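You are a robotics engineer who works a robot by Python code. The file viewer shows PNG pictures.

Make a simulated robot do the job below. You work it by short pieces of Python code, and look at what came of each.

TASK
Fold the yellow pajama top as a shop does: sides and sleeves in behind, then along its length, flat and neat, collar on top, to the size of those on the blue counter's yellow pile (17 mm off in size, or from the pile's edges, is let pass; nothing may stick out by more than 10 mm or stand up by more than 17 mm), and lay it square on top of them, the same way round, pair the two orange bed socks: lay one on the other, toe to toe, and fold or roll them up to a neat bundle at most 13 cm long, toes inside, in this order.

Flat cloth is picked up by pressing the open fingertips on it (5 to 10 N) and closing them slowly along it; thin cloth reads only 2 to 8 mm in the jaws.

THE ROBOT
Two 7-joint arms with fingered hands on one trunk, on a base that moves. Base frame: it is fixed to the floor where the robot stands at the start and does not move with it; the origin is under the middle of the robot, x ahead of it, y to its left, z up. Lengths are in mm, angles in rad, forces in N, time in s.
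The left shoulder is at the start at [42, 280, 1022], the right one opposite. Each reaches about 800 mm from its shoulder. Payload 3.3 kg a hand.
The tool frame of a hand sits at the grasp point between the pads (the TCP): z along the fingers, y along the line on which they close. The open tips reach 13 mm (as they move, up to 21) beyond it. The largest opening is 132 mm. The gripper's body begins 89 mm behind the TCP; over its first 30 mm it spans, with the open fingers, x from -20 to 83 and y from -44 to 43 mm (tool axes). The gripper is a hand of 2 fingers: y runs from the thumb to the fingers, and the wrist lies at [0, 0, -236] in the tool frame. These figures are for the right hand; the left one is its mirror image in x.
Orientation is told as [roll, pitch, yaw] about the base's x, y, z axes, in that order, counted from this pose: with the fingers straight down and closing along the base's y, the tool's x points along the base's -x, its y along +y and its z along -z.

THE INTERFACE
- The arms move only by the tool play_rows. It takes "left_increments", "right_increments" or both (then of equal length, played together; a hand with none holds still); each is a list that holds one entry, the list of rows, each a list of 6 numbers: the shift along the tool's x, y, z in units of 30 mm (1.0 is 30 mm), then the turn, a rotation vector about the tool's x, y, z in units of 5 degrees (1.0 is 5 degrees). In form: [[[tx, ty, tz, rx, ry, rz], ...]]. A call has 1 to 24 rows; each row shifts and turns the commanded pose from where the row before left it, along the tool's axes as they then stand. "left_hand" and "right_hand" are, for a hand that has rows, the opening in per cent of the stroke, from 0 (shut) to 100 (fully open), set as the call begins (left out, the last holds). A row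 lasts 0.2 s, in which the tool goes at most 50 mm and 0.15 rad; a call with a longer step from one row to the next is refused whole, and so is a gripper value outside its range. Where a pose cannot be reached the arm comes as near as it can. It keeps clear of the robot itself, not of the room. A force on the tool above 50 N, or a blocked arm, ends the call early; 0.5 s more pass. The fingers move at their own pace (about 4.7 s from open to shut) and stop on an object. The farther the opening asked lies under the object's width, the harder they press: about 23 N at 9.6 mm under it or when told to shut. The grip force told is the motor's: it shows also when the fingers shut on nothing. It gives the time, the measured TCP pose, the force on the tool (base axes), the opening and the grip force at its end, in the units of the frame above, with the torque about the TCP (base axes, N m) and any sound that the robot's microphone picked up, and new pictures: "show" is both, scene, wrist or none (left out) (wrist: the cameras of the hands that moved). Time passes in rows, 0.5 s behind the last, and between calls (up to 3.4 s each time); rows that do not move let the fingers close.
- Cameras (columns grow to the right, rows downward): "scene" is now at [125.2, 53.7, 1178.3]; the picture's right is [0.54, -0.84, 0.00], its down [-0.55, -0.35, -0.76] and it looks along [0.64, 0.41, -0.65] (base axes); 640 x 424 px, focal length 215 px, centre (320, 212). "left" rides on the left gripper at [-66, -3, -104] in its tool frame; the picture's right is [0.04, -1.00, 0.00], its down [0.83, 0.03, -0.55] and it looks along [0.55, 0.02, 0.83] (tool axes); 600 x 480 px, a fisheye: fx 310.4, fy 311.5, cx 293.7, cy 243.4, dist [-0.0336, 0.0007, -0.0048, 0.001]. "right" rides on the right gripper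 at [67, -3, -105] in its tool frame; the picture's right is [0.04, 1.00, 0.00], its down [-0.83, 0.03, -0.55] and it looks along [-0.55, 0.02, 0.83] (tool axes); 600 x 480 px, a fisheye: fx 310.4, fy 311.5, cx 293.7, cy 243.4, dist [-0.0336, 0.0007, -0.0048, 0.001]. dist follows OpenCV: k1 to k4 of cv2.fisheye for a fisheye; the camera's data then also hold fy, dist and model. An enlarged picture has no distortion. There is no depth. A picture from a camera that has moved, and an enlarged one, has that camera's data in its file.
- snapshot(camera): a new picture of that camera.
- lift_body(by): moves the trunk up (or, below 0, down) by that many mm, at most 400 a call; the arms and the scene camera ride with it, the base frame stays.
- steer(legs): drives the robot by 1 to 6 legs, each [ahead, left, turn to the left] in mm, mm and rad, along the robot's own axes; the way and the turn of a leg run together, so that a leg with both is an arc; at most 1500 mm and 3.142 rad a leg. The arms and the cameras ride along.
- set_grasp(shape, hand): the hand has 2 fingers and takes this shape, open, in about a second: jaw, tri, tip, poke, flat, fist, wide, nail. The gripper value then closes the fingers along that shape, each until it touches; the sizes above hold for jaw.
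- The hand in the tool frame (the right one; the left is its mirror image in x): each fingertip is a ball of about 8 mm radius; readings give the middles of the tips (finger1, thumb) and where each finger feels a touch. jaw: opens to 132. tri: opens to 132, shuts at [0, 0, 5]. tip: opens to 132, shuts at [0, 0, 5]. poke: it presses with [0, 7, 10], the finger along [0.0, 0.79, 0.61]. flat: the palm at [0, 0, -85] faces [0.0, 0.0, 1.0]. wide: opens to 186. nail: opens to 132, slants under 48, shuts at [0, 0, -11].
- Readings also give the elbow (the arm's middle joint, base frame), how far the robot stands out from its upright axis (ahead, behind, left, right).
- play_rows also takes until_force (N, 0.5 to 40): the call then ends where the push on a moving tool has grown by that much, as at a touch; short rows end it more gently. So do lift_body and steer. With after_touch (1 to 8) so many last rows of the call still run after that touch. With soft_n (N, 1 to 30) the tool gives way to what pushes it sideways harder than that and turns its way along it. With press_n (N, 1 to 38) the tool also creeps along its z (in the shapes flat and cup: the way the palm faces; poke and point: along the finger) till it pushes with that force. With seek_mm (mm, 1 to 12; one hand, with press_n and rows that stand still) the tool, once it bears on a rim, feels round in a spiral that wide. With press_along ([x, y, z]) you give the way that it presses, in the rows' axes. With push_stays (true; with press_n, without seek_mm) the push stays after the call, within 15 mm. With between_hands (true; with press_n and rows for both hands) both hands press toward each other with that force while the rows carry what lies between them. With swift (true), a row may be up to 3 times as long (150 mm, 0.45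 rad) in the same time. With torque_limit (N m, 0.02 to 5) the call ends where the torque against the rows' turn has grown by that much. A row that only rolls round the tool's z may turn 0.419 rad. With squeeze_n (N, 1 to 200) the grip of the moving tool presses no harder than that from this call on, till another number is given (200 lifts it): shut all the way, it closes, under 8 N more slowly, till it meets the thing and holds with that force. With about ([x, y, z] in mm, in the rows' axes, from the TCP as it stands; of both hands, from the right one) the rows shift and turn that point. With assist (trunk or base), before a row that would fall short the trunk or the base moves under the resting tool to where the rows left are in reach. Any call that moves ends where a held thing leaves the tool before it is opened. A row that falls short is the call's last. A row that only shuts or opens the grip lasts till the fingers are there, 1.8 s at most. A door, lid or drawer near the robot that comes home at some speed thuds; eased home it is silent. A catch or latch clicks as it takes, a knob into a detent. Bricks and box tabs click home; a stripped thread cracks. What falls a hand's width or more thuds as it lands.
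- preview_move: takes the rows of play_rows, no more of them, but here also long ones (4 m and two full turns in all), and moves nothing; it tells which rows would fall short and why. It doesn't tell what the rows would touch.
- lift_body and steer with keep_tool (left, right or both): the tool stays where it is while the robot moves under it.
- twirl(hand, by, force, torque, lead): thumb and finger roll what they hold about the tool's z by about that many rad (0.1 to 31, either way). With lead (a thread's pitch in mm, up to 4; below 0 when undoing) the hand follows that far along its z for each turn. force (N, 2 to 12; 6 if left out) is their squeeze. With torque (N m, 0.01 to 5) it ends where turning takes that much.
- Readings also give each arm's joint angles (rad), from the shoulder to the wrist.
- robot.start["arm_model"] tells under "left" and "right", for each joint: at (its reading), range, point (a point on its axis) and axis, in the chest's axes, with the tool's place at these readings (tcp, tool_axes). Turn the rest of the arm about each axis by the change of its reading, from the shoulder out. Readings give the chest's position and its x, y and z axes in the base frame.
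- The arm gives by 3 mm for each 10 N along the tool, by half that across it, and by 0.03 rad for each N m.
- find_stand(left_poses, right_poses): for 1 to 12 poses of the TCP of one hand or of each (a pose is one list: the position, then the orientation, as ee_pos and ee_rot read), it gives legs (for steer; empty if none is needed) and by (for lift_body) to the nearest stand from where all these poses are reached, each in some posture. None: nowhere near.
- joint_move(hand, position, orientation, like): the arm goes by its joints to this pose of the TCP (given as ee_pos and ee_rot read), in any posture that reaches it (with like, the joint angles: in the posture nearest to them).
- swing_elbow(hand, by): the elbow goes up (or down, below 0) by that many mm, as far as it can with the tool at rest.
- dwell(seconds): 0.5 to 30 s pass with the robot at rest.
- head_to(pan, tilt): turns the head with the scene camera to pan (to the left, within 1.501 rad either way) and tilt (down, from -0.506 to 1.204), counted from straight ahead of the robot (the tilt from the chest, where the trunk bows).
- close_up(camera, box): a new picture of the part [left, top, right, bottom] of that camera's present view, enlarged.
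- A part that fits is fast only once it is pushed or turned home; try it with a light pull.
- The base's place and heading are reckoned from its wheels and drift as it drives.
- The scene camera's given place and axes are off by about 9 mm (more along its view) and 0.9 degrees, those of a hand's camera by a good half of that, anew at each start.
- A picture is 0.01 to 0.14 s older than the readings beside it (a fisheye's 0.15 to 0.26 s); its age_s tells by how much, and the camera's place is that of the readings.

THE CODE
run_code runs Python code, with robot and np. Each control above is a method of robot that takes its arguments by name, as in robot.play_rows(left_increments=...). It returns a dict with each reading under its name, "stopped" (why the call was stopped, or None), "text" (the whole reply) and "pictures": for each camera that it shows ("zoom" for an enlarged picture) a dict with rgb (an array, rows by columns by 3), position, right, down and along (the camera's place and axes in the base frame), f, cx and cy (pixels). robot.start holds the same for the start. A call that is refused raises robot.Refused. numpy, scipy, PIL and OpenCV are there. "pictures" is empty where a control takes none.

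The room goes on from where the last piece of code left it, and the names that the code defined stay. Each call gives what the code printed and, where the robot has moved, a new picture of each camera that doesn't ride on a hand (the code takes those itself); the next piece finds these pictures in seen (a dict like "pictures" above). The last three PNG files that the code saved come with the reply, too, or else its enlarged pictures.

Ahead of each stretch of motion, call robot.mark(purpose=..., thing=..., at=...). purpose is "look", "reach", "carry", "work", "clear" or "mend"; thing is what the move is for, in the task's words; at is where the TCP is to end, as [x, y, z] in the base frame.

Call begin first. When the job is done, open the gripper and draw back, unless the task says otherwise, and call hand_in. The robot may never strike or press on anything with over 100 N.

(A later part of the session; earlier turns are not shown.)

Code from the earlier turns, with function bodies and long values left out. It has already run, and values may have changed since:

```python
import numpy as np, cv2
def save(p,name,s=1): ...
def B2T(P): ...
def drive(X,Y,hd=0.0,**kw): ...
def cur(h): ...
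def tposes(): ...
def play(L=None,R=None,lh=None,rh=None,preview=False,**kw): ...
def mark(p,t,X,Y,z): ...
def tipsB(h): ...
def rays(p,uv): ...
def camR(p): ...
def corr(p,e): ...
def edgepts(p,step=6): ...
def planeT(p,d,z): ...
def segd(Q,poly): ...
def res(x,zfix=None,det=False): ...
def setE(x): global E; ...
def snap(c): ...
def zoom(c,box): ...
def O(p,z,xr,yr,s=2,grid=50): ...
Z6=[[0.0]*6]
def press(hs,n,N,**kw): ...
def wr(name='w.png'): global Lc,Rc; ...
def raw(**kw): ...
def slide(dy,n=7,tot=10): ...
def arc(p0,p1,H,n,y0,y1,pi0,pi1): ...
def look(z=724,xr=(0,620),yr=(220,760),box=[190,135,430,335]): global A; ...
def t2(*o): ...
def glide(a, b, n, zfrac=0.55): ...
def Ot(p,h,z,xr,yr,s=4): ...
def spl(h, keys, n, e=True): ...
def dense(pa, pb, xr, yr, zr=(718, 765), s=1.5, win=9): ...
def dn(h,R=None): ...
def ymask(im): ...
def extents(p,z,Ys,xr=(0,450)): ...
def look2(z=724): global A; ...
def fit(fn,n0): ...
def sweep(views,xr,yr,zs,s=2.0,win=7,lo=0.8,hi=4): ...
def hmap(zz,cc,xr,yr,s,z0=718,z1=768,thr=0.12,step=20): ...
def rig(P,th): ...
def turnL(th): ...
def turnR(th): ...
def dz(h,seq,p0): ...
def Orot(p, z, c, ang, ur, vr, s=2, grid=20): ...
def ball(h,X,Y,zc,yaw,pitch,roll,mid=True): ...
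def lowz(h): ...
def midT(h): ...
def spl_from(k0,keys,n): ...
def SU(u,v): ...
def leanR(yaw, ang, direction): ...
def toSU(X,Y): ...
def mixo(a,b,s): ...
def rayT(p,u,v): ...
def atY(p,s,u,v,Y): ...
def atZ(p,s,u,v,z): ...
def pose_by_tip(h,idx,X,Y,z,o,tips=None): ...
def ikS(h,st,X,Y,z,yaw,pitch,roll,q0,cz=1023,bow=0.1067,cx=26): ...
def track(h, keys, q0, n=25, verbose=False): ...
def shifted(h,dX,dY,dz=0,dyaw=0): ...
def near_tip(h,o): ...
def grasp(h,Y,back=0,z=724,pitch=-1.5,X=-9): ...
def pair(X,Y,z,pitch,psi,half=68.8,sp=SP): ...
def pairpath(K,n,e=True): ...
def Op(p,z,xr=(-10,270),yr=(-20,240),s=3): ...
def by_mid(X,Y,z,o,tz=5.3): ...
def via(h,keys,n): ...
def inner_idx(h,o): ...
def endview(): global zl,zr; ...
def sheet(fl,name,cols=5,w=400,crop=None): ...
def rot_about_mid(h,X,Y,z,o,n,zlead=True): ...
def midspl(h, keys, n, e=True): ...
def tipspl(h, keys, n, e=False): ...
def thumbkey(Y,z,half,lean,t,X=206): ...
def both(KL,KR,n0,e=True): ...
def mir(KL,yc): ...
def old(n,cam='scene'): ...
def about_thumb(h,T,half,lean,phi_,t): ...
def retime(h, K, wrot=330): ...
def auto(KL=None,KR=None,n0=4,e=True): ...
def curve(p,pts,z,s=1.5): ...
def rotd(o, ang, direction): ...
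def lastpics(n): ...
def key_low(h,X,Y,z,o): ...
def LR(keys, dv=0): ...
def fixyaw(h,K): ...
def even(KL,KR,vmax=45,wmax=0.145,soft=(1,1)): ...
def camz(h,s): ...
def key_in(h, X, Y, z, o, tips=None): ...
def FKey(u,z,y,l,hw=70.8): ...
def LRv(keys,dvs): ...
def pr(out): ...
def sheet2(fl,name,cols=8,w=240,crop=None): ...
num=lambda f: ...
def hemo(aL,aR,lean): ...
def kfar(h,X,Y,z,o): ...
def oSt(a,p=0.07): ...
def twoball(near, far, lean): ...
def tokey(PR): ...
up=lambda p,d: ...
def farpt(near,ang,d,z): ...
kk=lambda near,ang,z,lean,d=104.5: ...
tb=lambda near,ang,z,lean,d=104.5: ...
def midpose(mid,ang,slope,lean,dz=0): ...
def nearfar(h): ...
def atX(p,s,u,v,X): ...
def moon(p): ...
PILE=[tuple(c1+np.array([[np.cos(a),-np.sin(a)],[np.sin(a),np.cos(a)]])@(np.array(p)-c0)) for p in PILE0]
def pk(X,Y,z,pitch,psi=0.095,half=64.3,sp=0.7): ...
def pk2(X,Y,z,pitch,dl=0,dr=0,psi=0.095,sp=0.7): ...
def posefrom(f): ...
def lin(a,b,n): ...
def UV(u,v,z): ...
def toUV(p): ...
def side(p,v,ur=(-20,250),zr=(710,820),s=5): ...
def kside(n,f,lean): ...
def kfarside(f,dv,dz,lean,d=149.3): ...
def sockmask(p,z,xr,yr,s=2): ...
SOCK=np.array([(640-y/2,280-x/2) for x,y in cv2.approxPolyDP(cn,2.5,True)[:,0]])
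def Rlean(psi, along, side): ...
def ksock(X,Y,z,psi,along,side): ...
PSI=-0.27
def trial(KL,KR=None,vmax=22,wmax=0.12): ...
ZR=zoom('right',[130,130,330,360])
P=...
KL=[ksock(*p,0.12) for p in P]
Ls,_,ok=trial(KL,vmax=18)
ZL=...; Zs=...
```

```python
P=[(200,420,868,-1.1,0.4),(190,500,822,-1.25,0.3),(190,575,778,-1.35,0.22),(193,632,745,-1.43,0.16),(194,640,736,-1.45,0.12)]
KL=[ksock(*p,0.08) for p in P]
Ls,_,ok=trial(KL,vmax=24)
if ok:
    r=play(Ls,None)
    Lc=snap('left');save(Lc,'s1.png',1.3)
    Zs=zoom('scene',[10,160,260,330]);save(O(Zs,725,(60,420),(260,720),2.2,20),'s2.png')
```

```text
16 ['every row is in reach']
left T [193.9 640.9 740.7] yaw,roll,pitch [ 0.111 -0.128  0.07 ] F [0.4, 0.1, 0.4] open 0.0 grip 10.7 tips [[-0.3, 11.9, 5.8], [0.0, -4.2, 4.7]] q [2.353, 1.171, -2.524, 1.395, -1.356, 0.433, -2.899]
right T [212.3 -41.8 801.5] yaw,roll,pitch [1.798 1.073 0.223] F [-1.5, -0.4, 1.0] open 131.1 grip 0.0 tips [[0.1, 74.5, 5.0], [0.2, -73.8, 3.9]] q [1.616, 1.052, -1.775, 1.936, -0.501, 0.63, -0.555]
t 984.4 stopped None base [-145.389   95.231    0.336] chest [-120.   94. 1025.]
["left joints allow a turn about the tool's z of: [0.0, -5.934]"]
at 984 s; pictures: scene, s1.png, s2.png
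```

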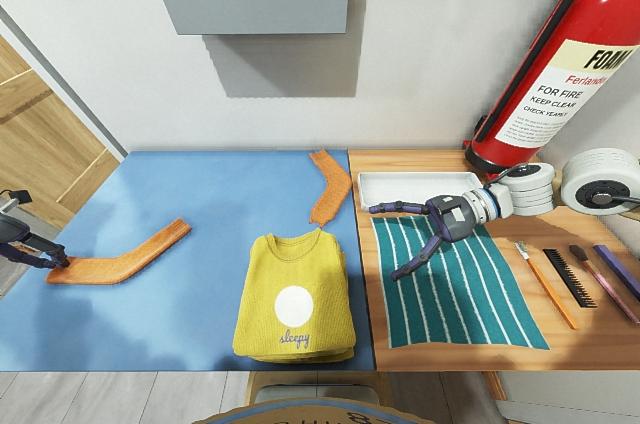

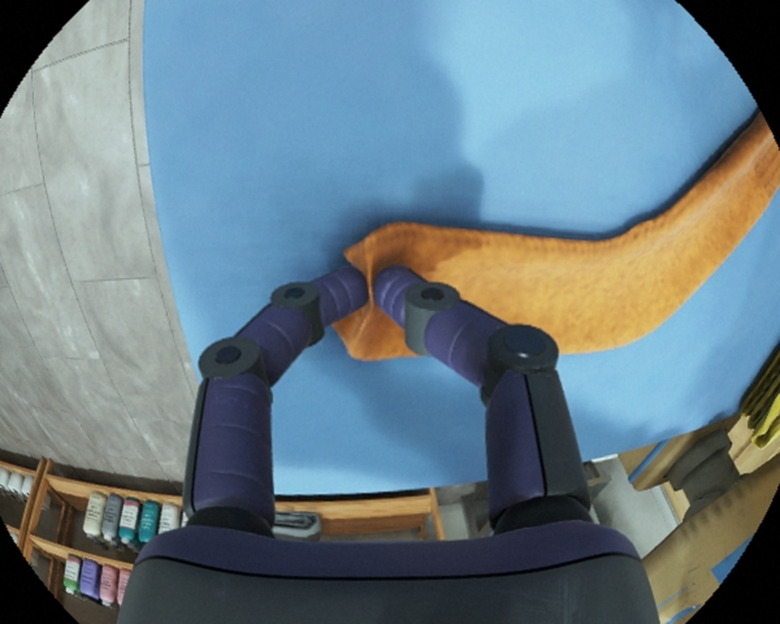

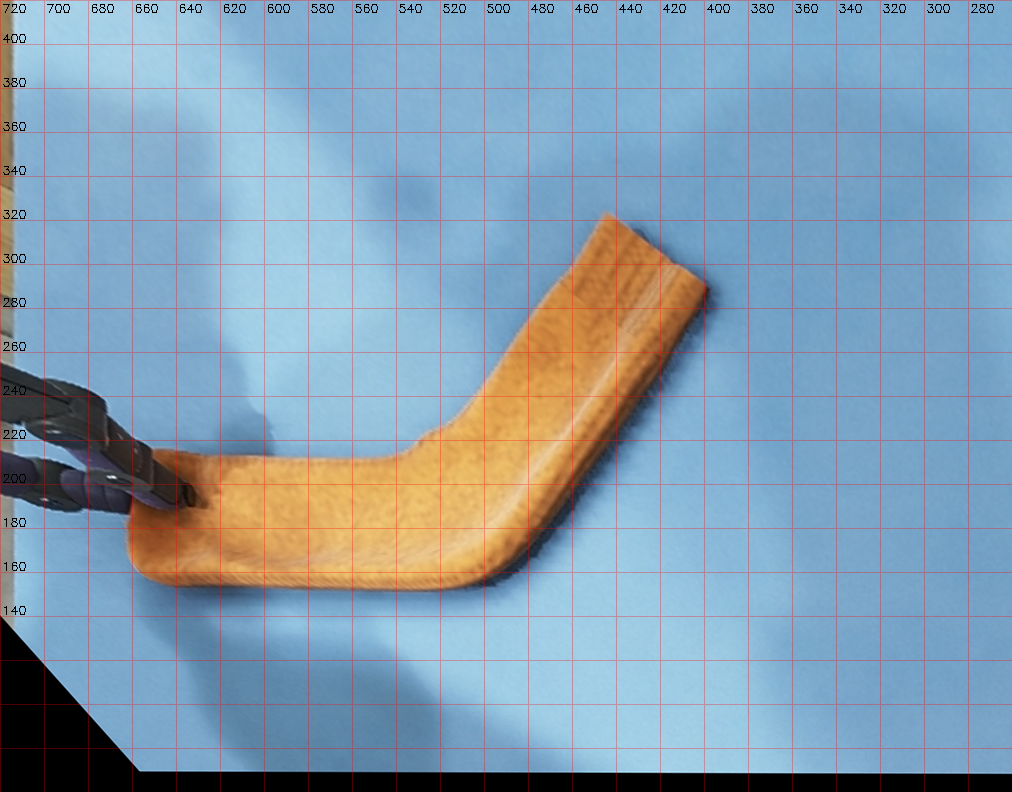

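```python
c=cur('left');L1=shifted('left',-1,13,3)
k0=tokey(L1)
KL=[(k0[0],k0[1]+2,775,*k0[3:]),ksock(240,520,850,-1.1,0.1,0.1),ksock(315,280,860,-0.55,0.05,0.12),ksock(322,120,820,-0.3,0.03,0.13),ksock(321.5,93,770,PSI,0.05,0.13)]
mark('clear','orange bed sock',*KL[0][:3])
r=play(lin(c,L1,5),None,lh=27)
Ls,_,ok=trial(KL,vmax=42,wmax=0.14)
if ok:
    mark('reach','orange bed sock',321,93,731)
    r=play(Ls,None)
    print([B2T(t).round(1) for t in tipsB('left')])
    Lc=snap('left');save(Ot(Lc,'left',725,(250,420),(-20,190),4),'s1.png');save(Lc,'s2.png',1.3)
    Zs=zoom('scene',[10,160,260,330]);save(O(Zs,725,(60,420),(260,720),2.2,20),'s3.png')
```

```text
left T [192.7 653.5 744.3] yaw,roll,pitch [ 0.111 -0.128  0.07 ] F [0.8, 0.3, 0.2] open 35.7 grip 0.1 tips [[0.6, 25.5, 4.9], [0.4, -27.3, 5.1]] q [2.356, 1.162, -2.541, 1.332, -1.37, 0.457, -2.962]
right T [212.4 -41.7 801.5] yaw,roll,pitch [1.798 1.073 0.223] F [-1.5, -0.4, 0.7] open 131.1 grip 0.0 tips [[0.1, 74.5, 5.0], [0.2, -73.8, 3.9]] q [1.616, 1.052, -1.775, 1.936, -0.501, 0.63, -0.555]
t 985.9 stopped None base [-145.389   95.231    0.336] chest [-120.   95. 1025.]
["left joints allow a turn about the tool's z of: [0.0, -5.934]"]
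18 ['left hand would fall short: row 2 (row 2: joint 3, 5, 7 at its end (1 is at the shoulder); short by 20.0 mm and 0.017 rad; another posture of the arm reaches the last pose; with assist the robot looks for a place from which the rows are in reach)']
at 986 s; pictures: scene
```

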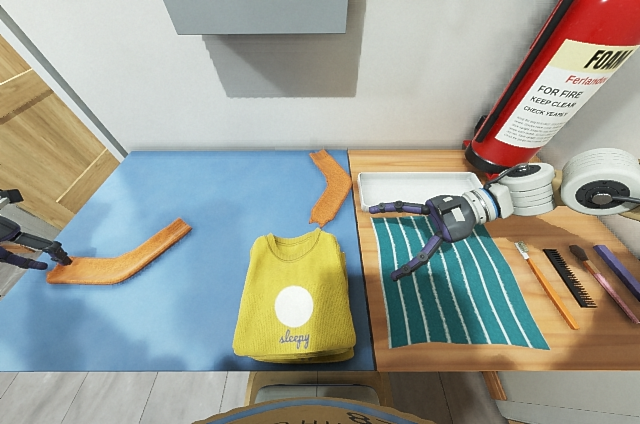

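```python
KL[0]=ksock(195,648,768,-1.3,0.12,0.06)
KL[1]=ksock(240,520,850,-0.95,0.1,0.1)
Ls,_,ok=trial(KL,vmax=42,wmax=0.14)
if ok:
    mark('reach','orange bed sock',321,93,731)
    r=play(Ls,None)
    print([B2T(t).round(1) for t in tipsB('left')])
    Lc=snap('left');save(Ot(Lc,'left',725,(250,420),(-20,190),4),'s1.png');save(Lc,'s2.png',1.3)
    Zs=zoom('scene',[10,160,260,330]);save(O(Zs,725,(60,420),(260,720),2.2,20),'s3.png')
```

```text
18 ['every row is in reach']
left T [322.4  94.4 774.9] yaw,roll,pitch [ 1.299 -0.135 -0.015] F [0.4, 0.2, 0.0] open 35.7 grip 0.0 tips [[0.6, 25.5, 4.9], [0.4, -27.3, 5.1]] q [1.988, -0.199, -1.977, 1.011, -1.178, 0.532, -0.555]
right T [212.3 -43.  801.3] yaw,roll,pitch [1.798 1.074 0.224] F [-1.5, -0.4, 0.9] open 131.1 grip 0.1 tips [[0.1, 74.5, 5.0], [0.2, -73.8, 3.9]] q [1.616, 1.052, -1.773, 1.939, -0.501, 0.627, -0.553]
t 990.5 stopped None base [-145.389   95.231    0.336] chest [-119.   92. 1025.]
["left joints allow a turn about the tool's z of: [1.745, -3.665]"]
[array([297.8,  99.9, 768.8]), array([348.7,  86.1, 771.3])]
at 991 s; pictures: scene, s1.png, s2.png, s3.png
```

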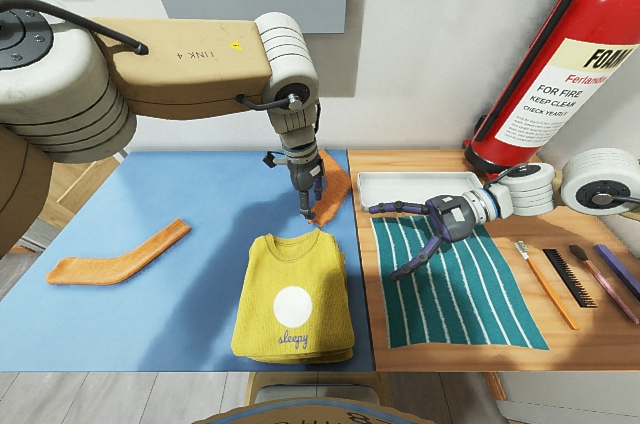

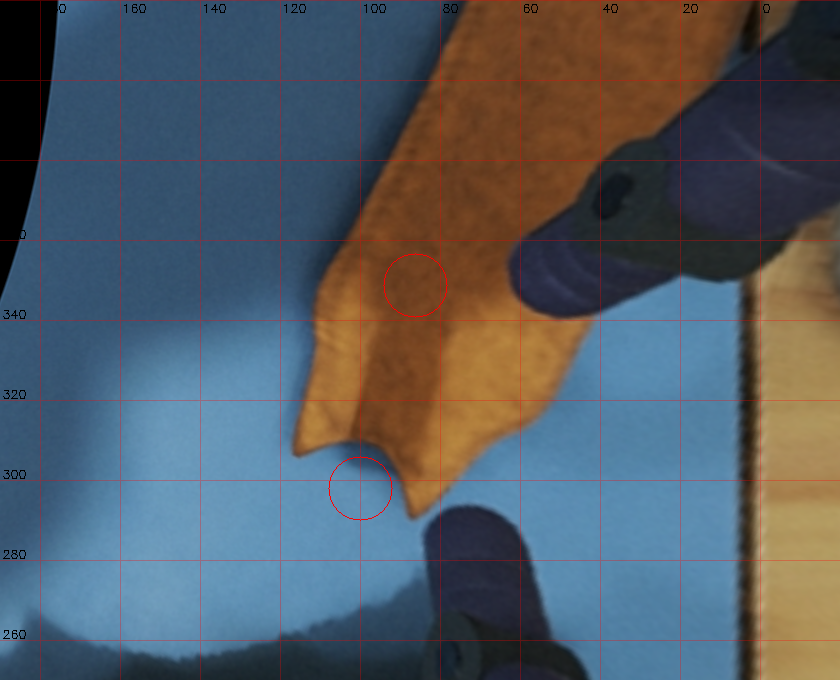

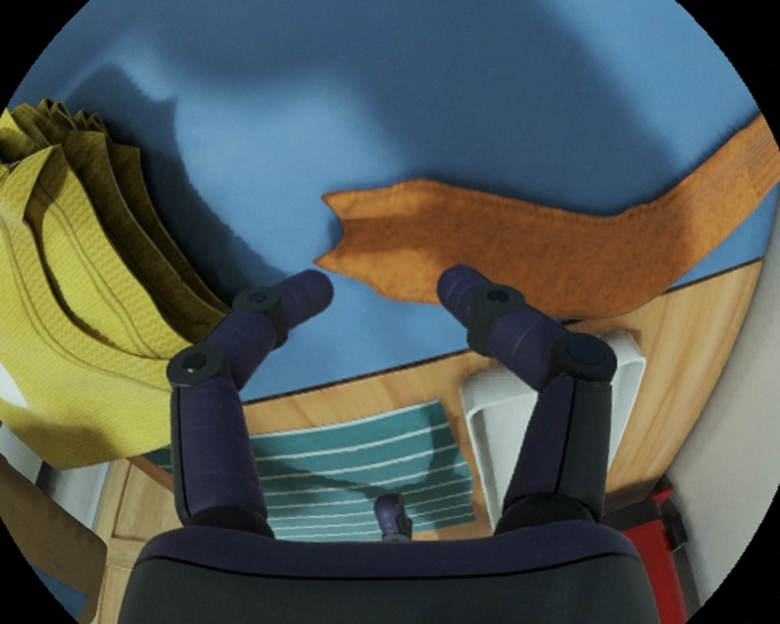

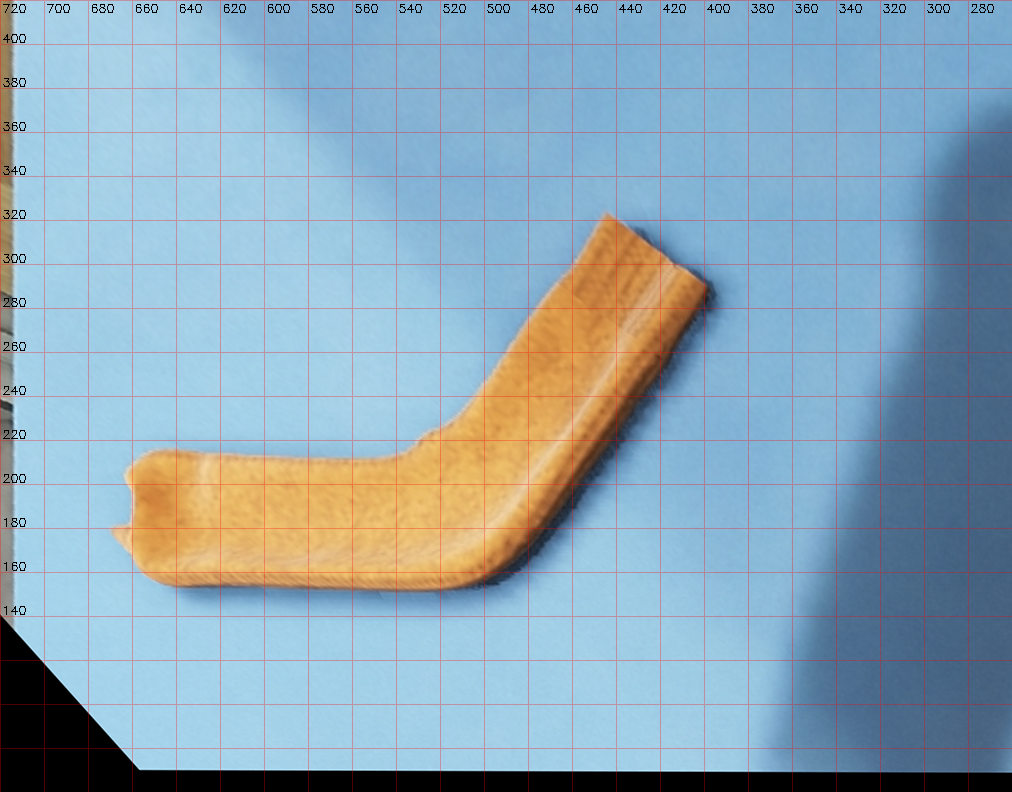

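```python
KL=[ksock(320,94.5,750,PSI,0.05,0.13),ksock(319.5,94.5,733,PSI,0.06,0.13)]
Ls,_=even(KL,None,vmax=16);r=play(Ls,None)
r=press(['left'],4,5)
print([B2T(t).round(1) for t in tipsB('left')])
r=raw(left_increments=[Z6*8],left_hand=0.0,press_n=5)
print([B2T(t).round(1) for t in tipsB('left')])
ZL=zoom('left',[170,110,430,300]);save(ZL,'s1.png',1.3)
```

```text
left T [319.   94.6 738.2] yaw,roll,pitch [ 1.298 -0.142 -0.02 ] F [0.3, 0.6, 0.4] open 35.7 grip 0.1 tips [[0.6, 25.5, 4.9], [0.4, -27.3, 5.1]] q [1.908, -0.175, -1.977, 1.059, -1.127, 0.435, -0.529]
right T [212.3 -43.2 801.3] yaw,roll,pitch [1.798 1.074 0.224] F [-1.4, -0.5, 0.5] open 131.1 grip 0.0 tips [[0.1, 74.5, 5.0], [0.2, -73.8, 3.9]] q [1.616, 1.052, -1.773, 1.939, -0.501, 0.627, -0.553]
t 991.7 stopped None base [-145.389   95.231    0.336] chest [-119.   92. 1025.]
["left joints allow a turn about the tool's z of: [1.92, -3.84]"]
left T [318.9  94.7 735.9] yaw,roll,pitch [ 1.3   -0.141 -0.019] F [0.0, 0.4, 5.5] open 36.6 grip 0.0 tips [[-0.8, 25.1, 4.6], [0.4, -27.3, 5.1]] q [1.901, -0.178, -1.983, 1.051, -1.126, 0.436, -0.532]
right T [212.3 -43.1 801.2] yaw,roll,pitch [1.798 1.074 0.224] F [-1.2, -0.4, 0.4] open 131.1 grip 0.1 tips [[0.1, 74.5, 5.0], [0.2, -73.8, 3.9]] q [1.616, 1.052, -1.773, 1.937, -0.499, 0.627, -0.555]
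t 992.9 stopped None base [-145.389   95.231    0.336] chest [-120.   92. 1025.]
["left joints allow a turn about the tool's z of: [2.094, -3.84]"]
[array([295.1, 101.4, 729.8]), array([345.2,  86.3, 732.4])]
left T [319.8  94.4 736. ] yaw,roll,pitch [ 1.299 -0.143 -0.023] F [0.8, 0.9, 4.9] open 0.0 grip 22.6 tips [[0.0, 12.2, 5.9], [0.2, -5.1, 4.4]] q [1.901, -0.176, -1.981, 1.054, -1.124, 0.429, -0.531]
right T [212.3 -43.2 801.3] yaw,roll,pitch [1.798 1.074 0.224] F [-1.7, -0.3, 0.6] open 131.1 grip 0.1 tips [[0.1, 74.5, 5.0], [0.2, -73.8, 3.9]] q [1.616, 1.052, -1.773, 1.937, -0.501, 0.627, -0.553]
t 996.5 stopped None base [-145.389   95.231    0.336] chest [-120.   92. 1025.]
[]
[array([308.2,  96.8, 729.4]), array([324.7,  92.2, 732. ])]
at 997 s; pictures: scene, s1.png
```

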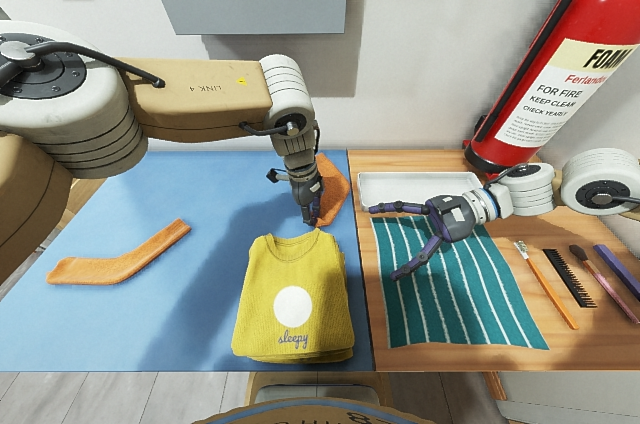

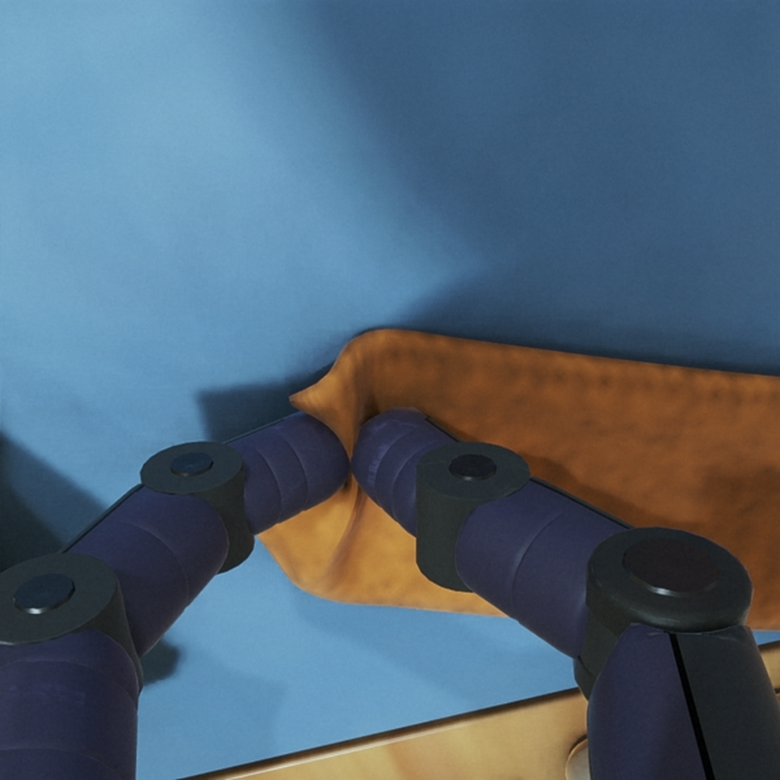

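```python
from scipy.interpolate import CubicSpline
def contour(p,xr,yr,z=725):
    m=sockmask(p,z,xr,yr);n,lab,st,ce=cv2.connectedComponentsWithStats(m);k=1+np.argmax(st[1:,4])
    cn=max(cv2.findContours((lab==k).astype(np.uint8),cv2.RETR_EXTERNAL,cv2.CHAIN_APPROX_NONE)[0],key=len)
    return np.array([(xr[1]-y/2,yr[1]-x/2) for x,y in cv2.approxPolyDP(cn,2.5,True)[:,0]])
SA=contour(Zs,(60,420),(260,720))
body=SOCK-np.array([336,203]);body=body[body[:,0]>-12];com=np.array([448.5-336,171-203])
def sim(path,th0=0,rho=85):
    cs=CubicSpline(np.r_[0,np.cumsum(np.linalg.norm(np.diff(path,axis=0),axis=1))],path,bc_type='natural');s=np.linspace(0,cs.x[-1],300);P=cs(s);th=th0;out=[]
    for a,b in zip(P[:-1],P[1:]):
        R=np.array([[np.cos(th),-np.sin(th)],[np.sin(th),np.cos(th)]]);r_=-(R@com);d=b-a
        th+=(r_[0]*d[1]-r_[1]*d[0])/(rho**2+r_@r_);out.append((b,th))
    return out
def show(path):
    out=sim(np.array(path,float));im=np.full((1300,1600,3),255,np.uint8);f=lambda P:np.int32([[(740-y)*2,(640-x)*2] for x,y in P])
    cv2.polylines(im,[f(PILE)],True,(200,160,0),3);cv2.polylines(im,[f(SA)],True,(255,100,0),3);cv2.polylines(im,[f([(8,717),(600,717),(600,-7),(8,-7)])],True,(0,0,255),2)
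    for i,(p,th) in enumerate(out):
        if i%25==0 or i==len(out)-1:
            R=np.array([[np.cos(th),-np.sin(th)],[np.sin(th),np.cos(th)]]);cv2.polylines(im,[f(p+body@R.T)],True,(0,0,0) if i<len(out)-1 else (255,0,0),1 if i<len(out)-1 else 3);print(p.round(),round(th,2),end='; ')
    save(im,'s1.png',0.7);return out
out=show([(317,94),(335,200),(318,305),(235,365),(140,410),(100,490),(100,575)])
```

```text
[317.  96.] -0.01; [327. 144.] -0.28; [334. 194.] -0.52; [335. 246.] -0.71; [324. 294.] -0.79; [294. 332.] -0.75; [250. 359.] -0.63; [201. 377.] -0.5; [156. 398.] -0.41; [122. 432.] -0.44; [102. 479.] -0.55; [ 97. 529.] -0.7; [100. 575.] -0.85;
at 997 s; pictures: s1.png
```

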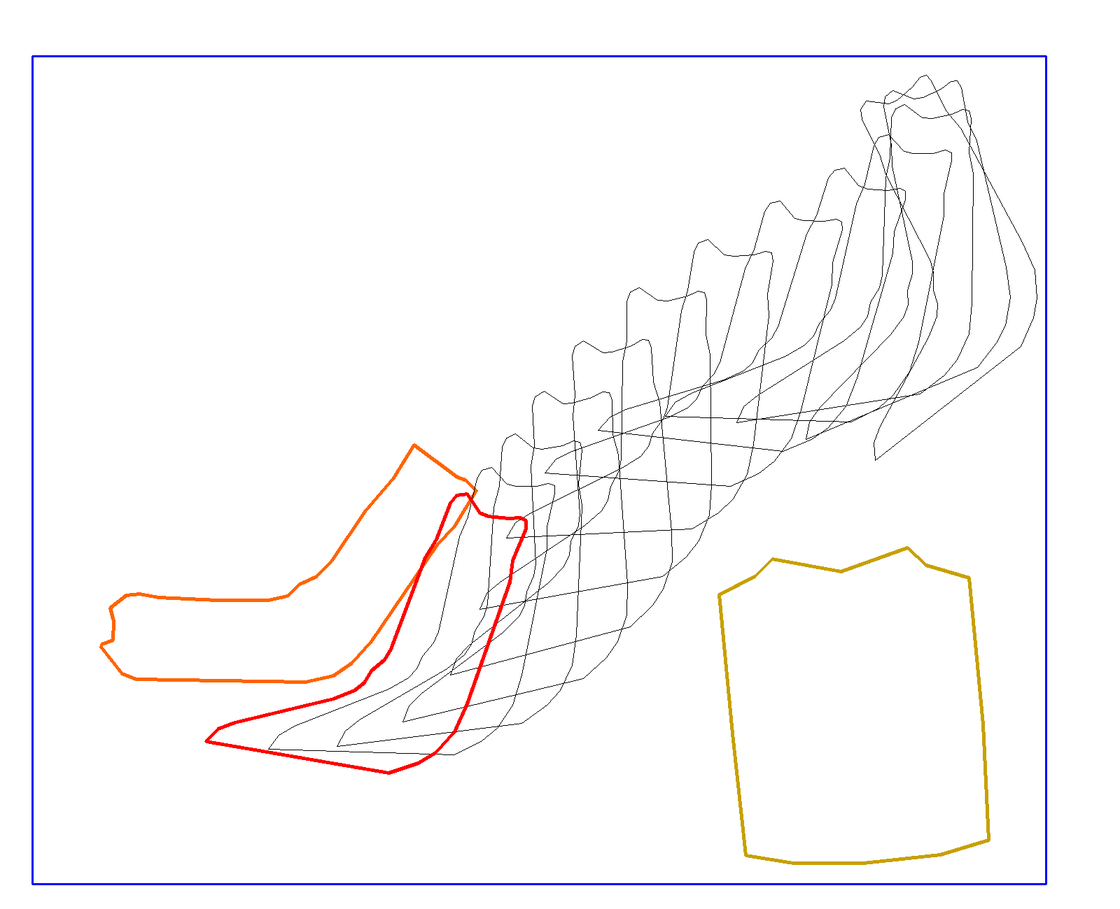

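```python
path=[(317,94),(335,200),(320,300),(245,358),(175,395),(138,448)]
out=show(path)
idx=[25,75,125,165,205,245,275,298]
KL=[ksock(*out[i][0],z,PSI+out[i][1]*f,al,sd) for i,z,f,al,sd in zip(idx,[756,764,766,766,766,766,766,766],[1]*8,[0.15,0.25,0.25,0.25,0.22,0.18,0.14,0.1],[0.13,0.13,0.13,0.13,0.14,0.16,0.18,0.2])]
m0=np.array(tokey(cur('right')));m1=np.array([325,-25,885,1.57,-0.05,0.42])
KR=[tuple(m0+(m1-m0)*np.array([s,s,min(1,s*1.6),s,s,s])) for s in np.arange(1,9)/8]
Ls,Rs,ok=trial(KL,KR,vmax=27)
if ok:
    mark('carry','orange bed sock',190,640,745)
    r=play(Ls,Rs,rh=27)
    Lc=snap('left');save(Lc,'s1.png',1.3)
    Zs=zoom('scene',[10,160,290,340]);save(O(Zs,725,(60,460),(220,720),2,20),'s2.png')
```

```text
[317.  95.] -0.01; [325. 132.] -0.21; [331. 168.] -0.4; [335. 206.] -0.57; [336. 245.] -0.7; [328. 282.] -0.78; [310. 314.] -0.77; [282. 338.] -0.71; [248. 357.] -0.62; [212. 372.] -0.53; [180. 391.] -0.47; [156. 418.] -0.49; [138. 448.] -0.54; 19 ['every row is in reach']
left T [137.2 448.9 769.2] yaw,roll,pitch [ 0.745 -0.214  0.078] F [0.6, 0.5, 0.1] open 0.0 grip 10.2 tips [[0.0, 12.2, 5.9], [0.2, -5.1, 4.4]] q [2.351, 1.25, -2.168, 2.262, -1.344, 0.367, -1.389]
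right T [324.7 -25.5 890.2] yaw,roll,pitch [ 1.57   0.42  -0.051] F [-1.1, -0.7, 0.3] open 35.7 grip 0.0 tips [[-0.6, 26.2, 4.7], [-0.1, -25.4, 4.4]] q [2.182, 0.436, -1.833, 1.491, -1.117, 0.602, -0.356]
t 1001.4 stopped None base [-145.389   95.231    0.336] chest [-120.   95. 1024.]
["left joints allow a turn about the tool's z of: [1.571, -4.363]", "right joints allow a turn about the tool's z of: [3.491, -2.967]"]
at 1002 s; pictures: scene, s1.png, s2.png
```

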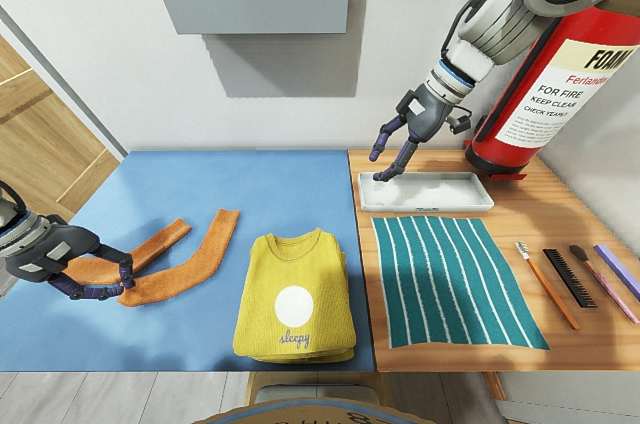

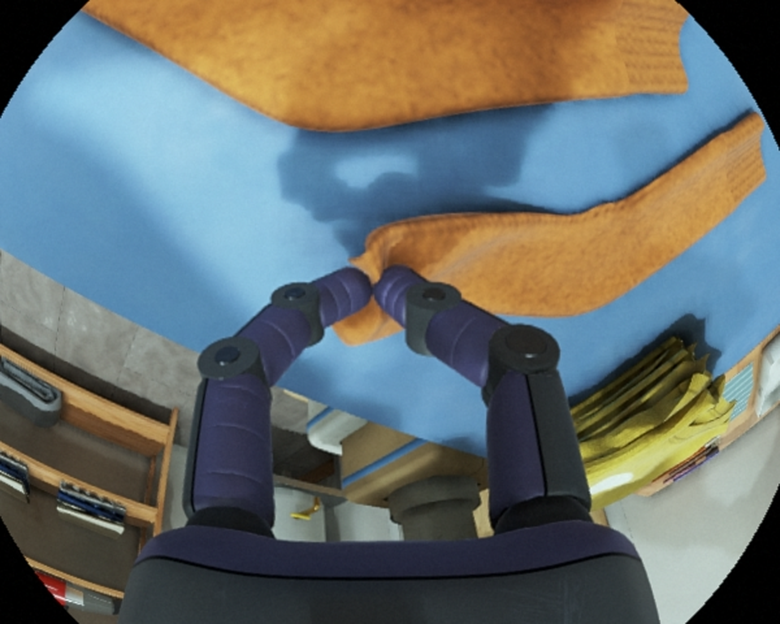

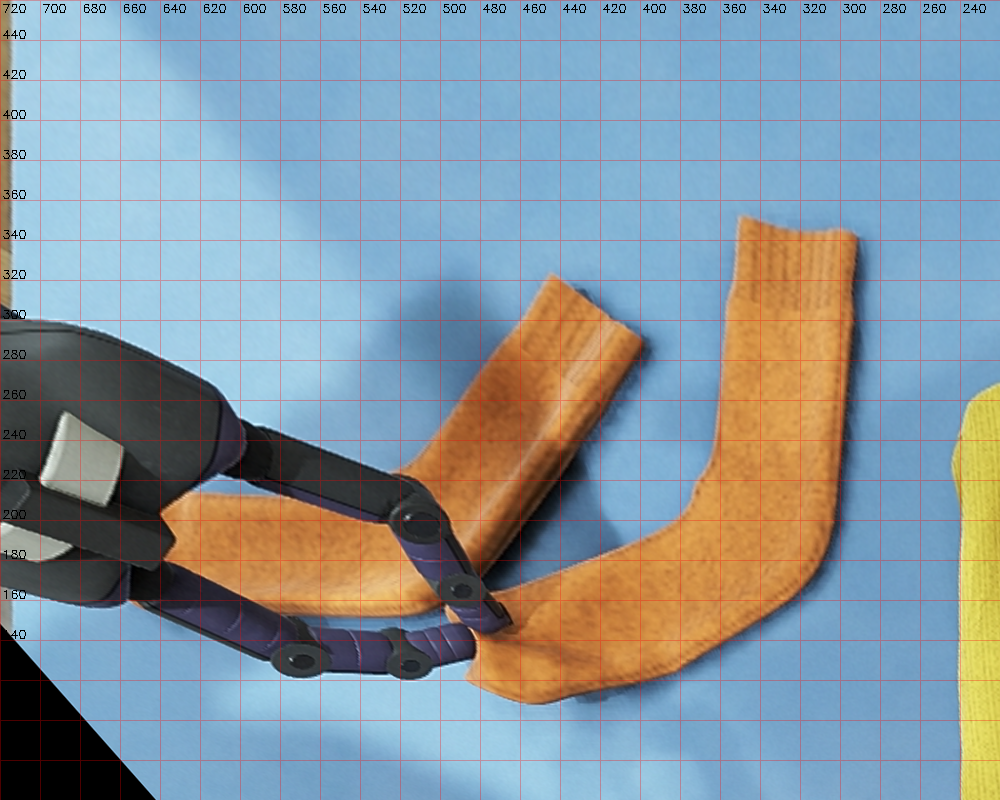

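```python
mark('reach','orange bed sock',330,322,731)
r=drive(-170,425,keep_tool='left');tposes();print([l for l in r['text'].split('\n') if 'short' in l or 'stop' in l])
Zs=zoom('scene',[200,150,420,330]);save(O(Zs,725,(60,460),(220,720),2,20),'s2.png')
Rc=snap('right');save(O(Rc,725,(180,420),(240,480),3.5,20),'s1.png')
```

```text
left T [138.  448.5 768.9] yaw,roll,pitch [ 0.74  -0.211  0.08 ] F [0.4, 0.6, -0.1] open 0.0 grip 10.3 tips [[0.4, 13.0, 5.8], [0.2, -3.4, 4.3]] q [2.073, 0.112, -1.855, 1.972, -0.965, 0.278, -0.466]
right T [300.1 303.3 889.6] yaw,roll,pitch [ 1.565  0.421 -0.054] F [-0.9, -0.5, 0.5] open 35.7 grip 0.0 tips [[-0.6, 26.2, 4.7], [-0.1, -25.4, 4.4]] q [2.182, 0.44, -1.831, 1.496, -1.117, 0.6, -0.354]
t 1009.1 stopped None base [-1.71059e+02  4.25707e+02  3.32000e-01] chest [-143.  426. 1024.]
[]
at 1010 s; pictures: scene, s2.png, s1.png
```

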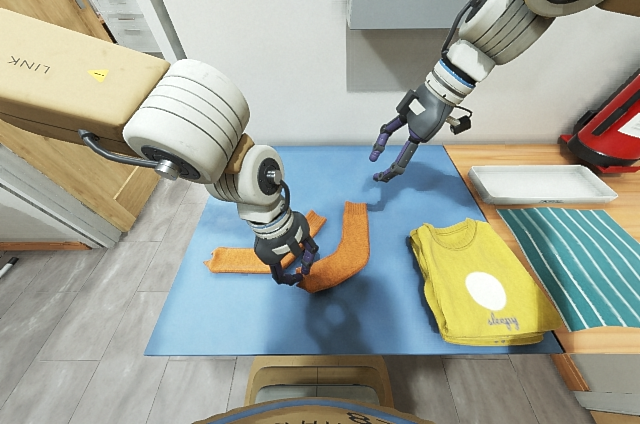

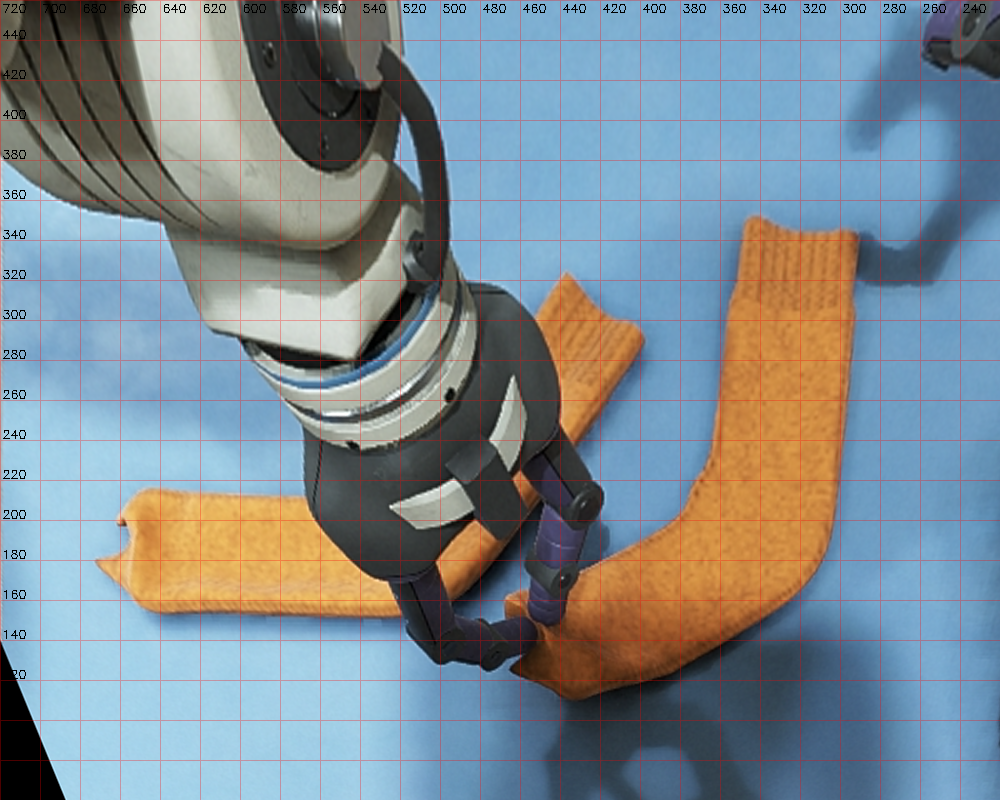

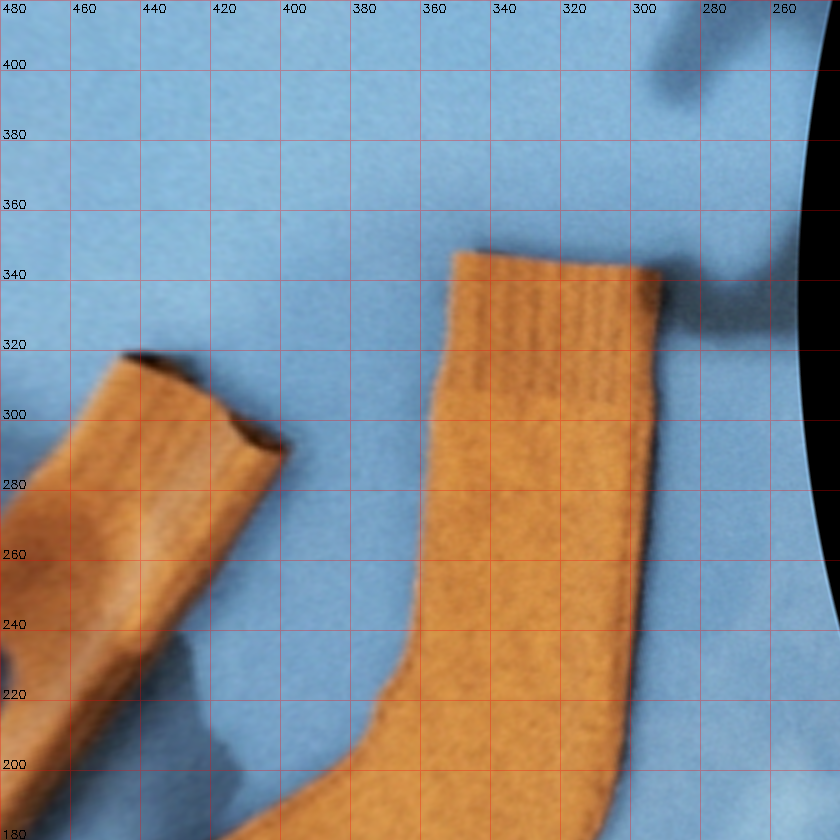

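```python
KR=[ksock(322,315,820,-0.05,-0.02,-0.28),ksock(331,319.5,760,-0.07,-0.05,-0.18),ksock(331,320,733,-0.07,-0.06,-0.16)]
_,Rs,ok=trial(None,KR,vmax=26)
if ok:
    r=play(None,Rs)
    r=press(['right'],4,5)
    print([B2T(t).round(1) for t in tipsB('right')])
    ZR=zoom('right',[170,110,430,300]);save(ZR,'s1.png',1.2)
```

```text
8 ['every row is in reach']
left T [138.1 449.1 769. ] yaw,roll,pitch [ 0.74  -0.211  0.08 ] F [0.5, 0.4, -0.2] open 0.0 grip 10.4 tips [[0.4, 13.0, 5.8], [0.2, -3.4, 4.3]] q [2.075, 0.113, -1.855, 1.974, -0.965, 0.278, -0.464]
right T [332.2 320.3 738.6] yaw,roll,pitch [1.501 0.164 0.051] F [-1.2, -0.8, 0.2] open 35.7 grip 0.2 tips [[-0.6, 26.2, 4.7], [-0.1, -25.4, 4.4]] q [1.916, 0.007, -2.114, 0.984, -1.105, 0.621, -0.438]
t 1012.9 stopped None base [-1.70997e+02  4.25580e+02  3.32000e-01] chest [-143.  426. 1024.]
["right joints allow a turn about the tool's z of: [3.665, -2.967]"]
left T [137.9 449.  769. ] yaw,roll,pitch [ 0.74  -0.213  0.078] F [0.5, 0.4, -0.3] open 0.0 grip 10.1 tips [[0.4, 13.0, 5.8], [0.2, -3.4, 4.3]] q [2.073, 0.113, -1.855, 1.972, -0.965, 0.278, -0.466]
right T [332.4 320.5 735.5] yaw,roll,pitch [1.501 0.165 0.047] F [-1.0, -1.0, 4.7] open 35.7 grip 0.1 tips [[-0.6, 26.2, 4.7], [0.3, -24.8, 4.7]] q [1.909, 0.009, -2.112, 0.986, -1.1, 0.611, -0.436]
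t 1013.8 stopped None base [-1.70997e+02  4.25580e+02  3.32000e-01] chest [-143.  426. 1024.]
["right joints allow a turn about the tool's z of: [3.665, -2.967]"]
[array([306.1, 323.7, 732.5]), array([356.8, 319.3, 729.4])]
at 1014 s; pictures: scene, s1.png
```

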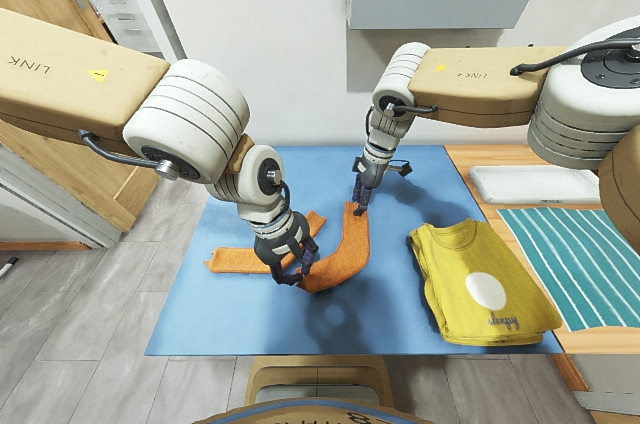

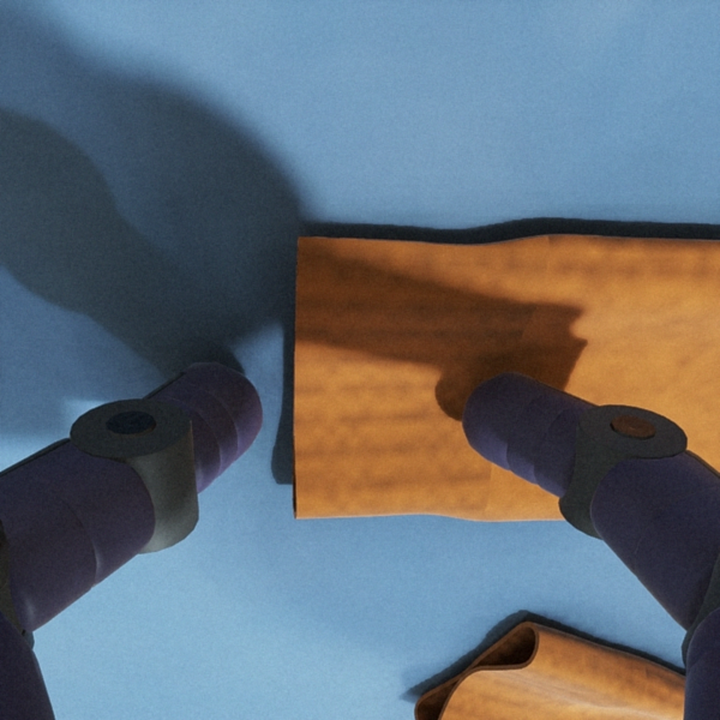

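```python
r=raw(right_increments=[Z6*8],right_hand=0.0,press_n=5)
print([B2T(t).round(1) for t in tipsB('right')])
ZR=zoom('right',[170,110,430,300]);save(ZR,'s1.png',1.2)
Zs=zoom('scene',[190,170,400,320]);save(O(Zs,725,(60,400),(260,720),2.2,20),'s2.png')
```

```text
left T [138.1 449.1 769. ] yaw,roll,pitch [ 0.74  -0.211  0.08 ] F [0.7, 0.5, -0.3] open 0.0 grip 9.8 tips [[0.4, 13.0, 5.8], [0.2, -3.4, 4.3]] q [2.073, 0.113, -1.855, 1.972, -0.965, 0.278, -0.466]
right T [332.2 320.7 736.2] yaw,roll,pitch [1.499 0.166 0.048] F [-1.4, -0.6, 5.0] open 0.0 grip 22.8 tips [[0.1, 8.4, 7.3], [-0.3, -6.9, 5.3]] q [1.911, 0.005, -2.114, 0.981, -1.101, 0.618, -0.438]
t 1017.4 stopped None base [-1.70997e+02  4.25580e+02  3.32000e-01] chest [-143.  426. 1024.]
[]
[array([323.5, 322.4, 729.5]), array([338.9, 321.4, 730.6])]
at 1017 s; pictures: scene, s1.png, s2.png
```

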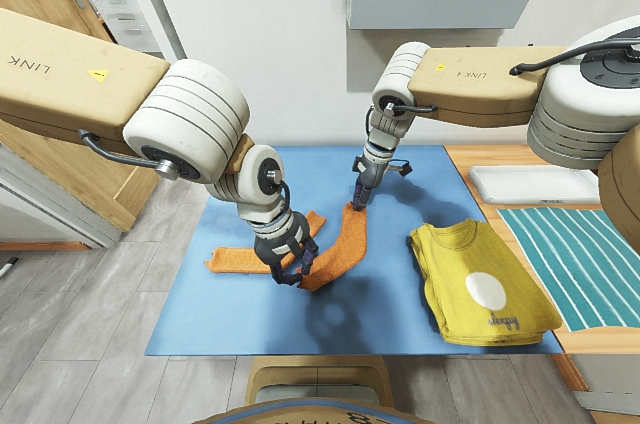

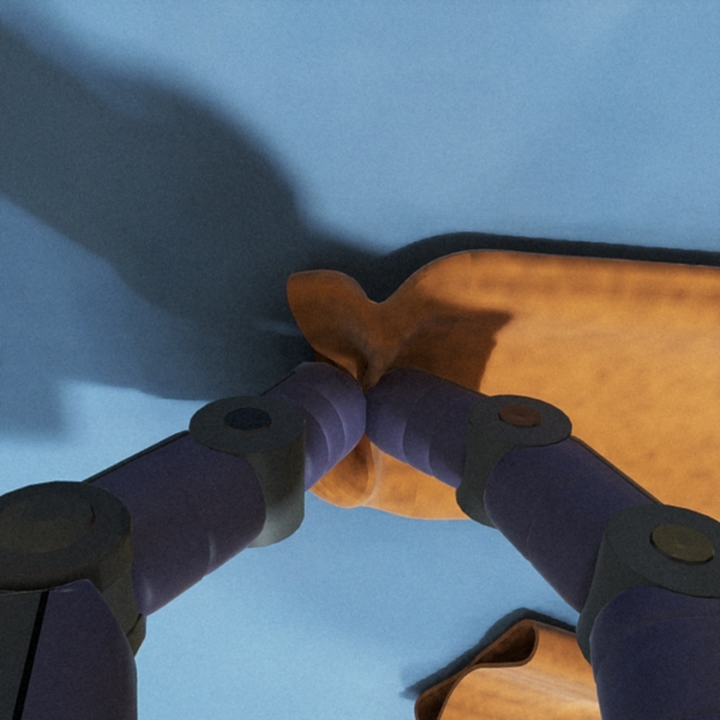

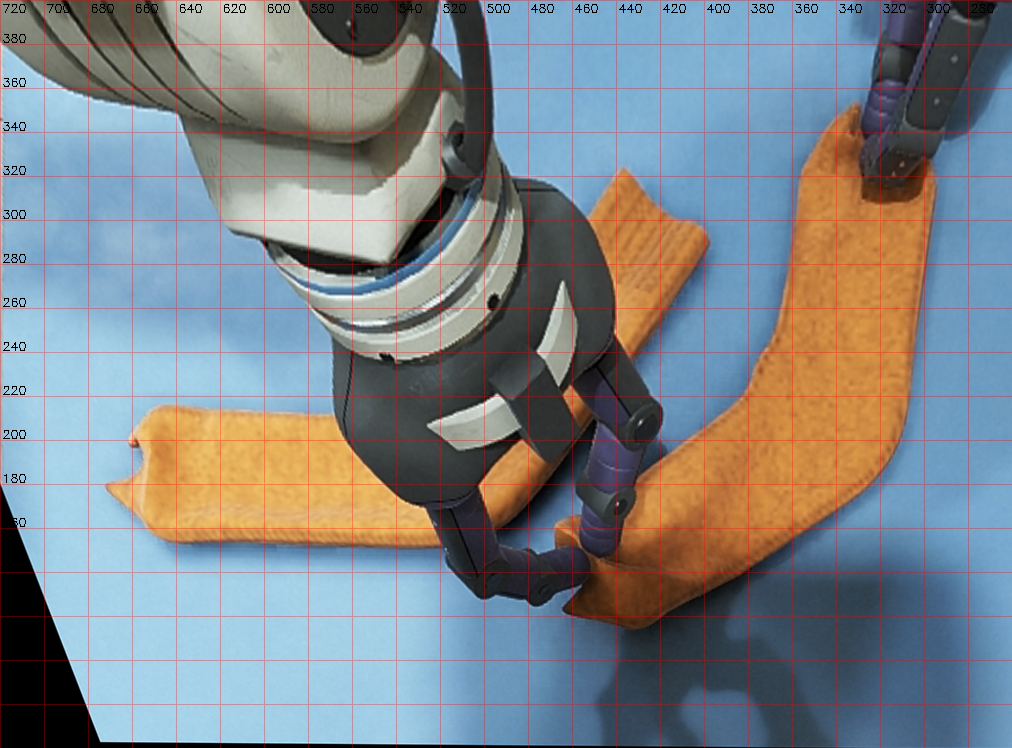

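```python
print(SA)
p=snap('scene'); save(p,'s1.png',2)
```

```text
[[289.5 400. ]
 [297.  408. ]
 [299.  413.5]
 [322.  444.5]
 [298.5 459. ]
 [274.5 479.5]
 [239.5 503. ]
 [228.  514. ]
 [222.5 526. ]
 [214.  535. ]
 [211.  548.5]
 [211.  585. ]
 [213.  627. ]
 [215.5 640.5]
 [214.5 650. ]
 [205.5 661.5]
 [196.  659. ]
 [182.5 659.5]
 [179.5 667.5]
 [177.5 668. ]
 [158.5 653. ]
 [154.5 643. ]
 [152.5 522. ]
 [157.  502. ]
 [166.  489. ]
 [181.5 475. ]
 [250.5 428. ]
 [264.  415.5]]
at 1017 s; pictures: s1.png
```

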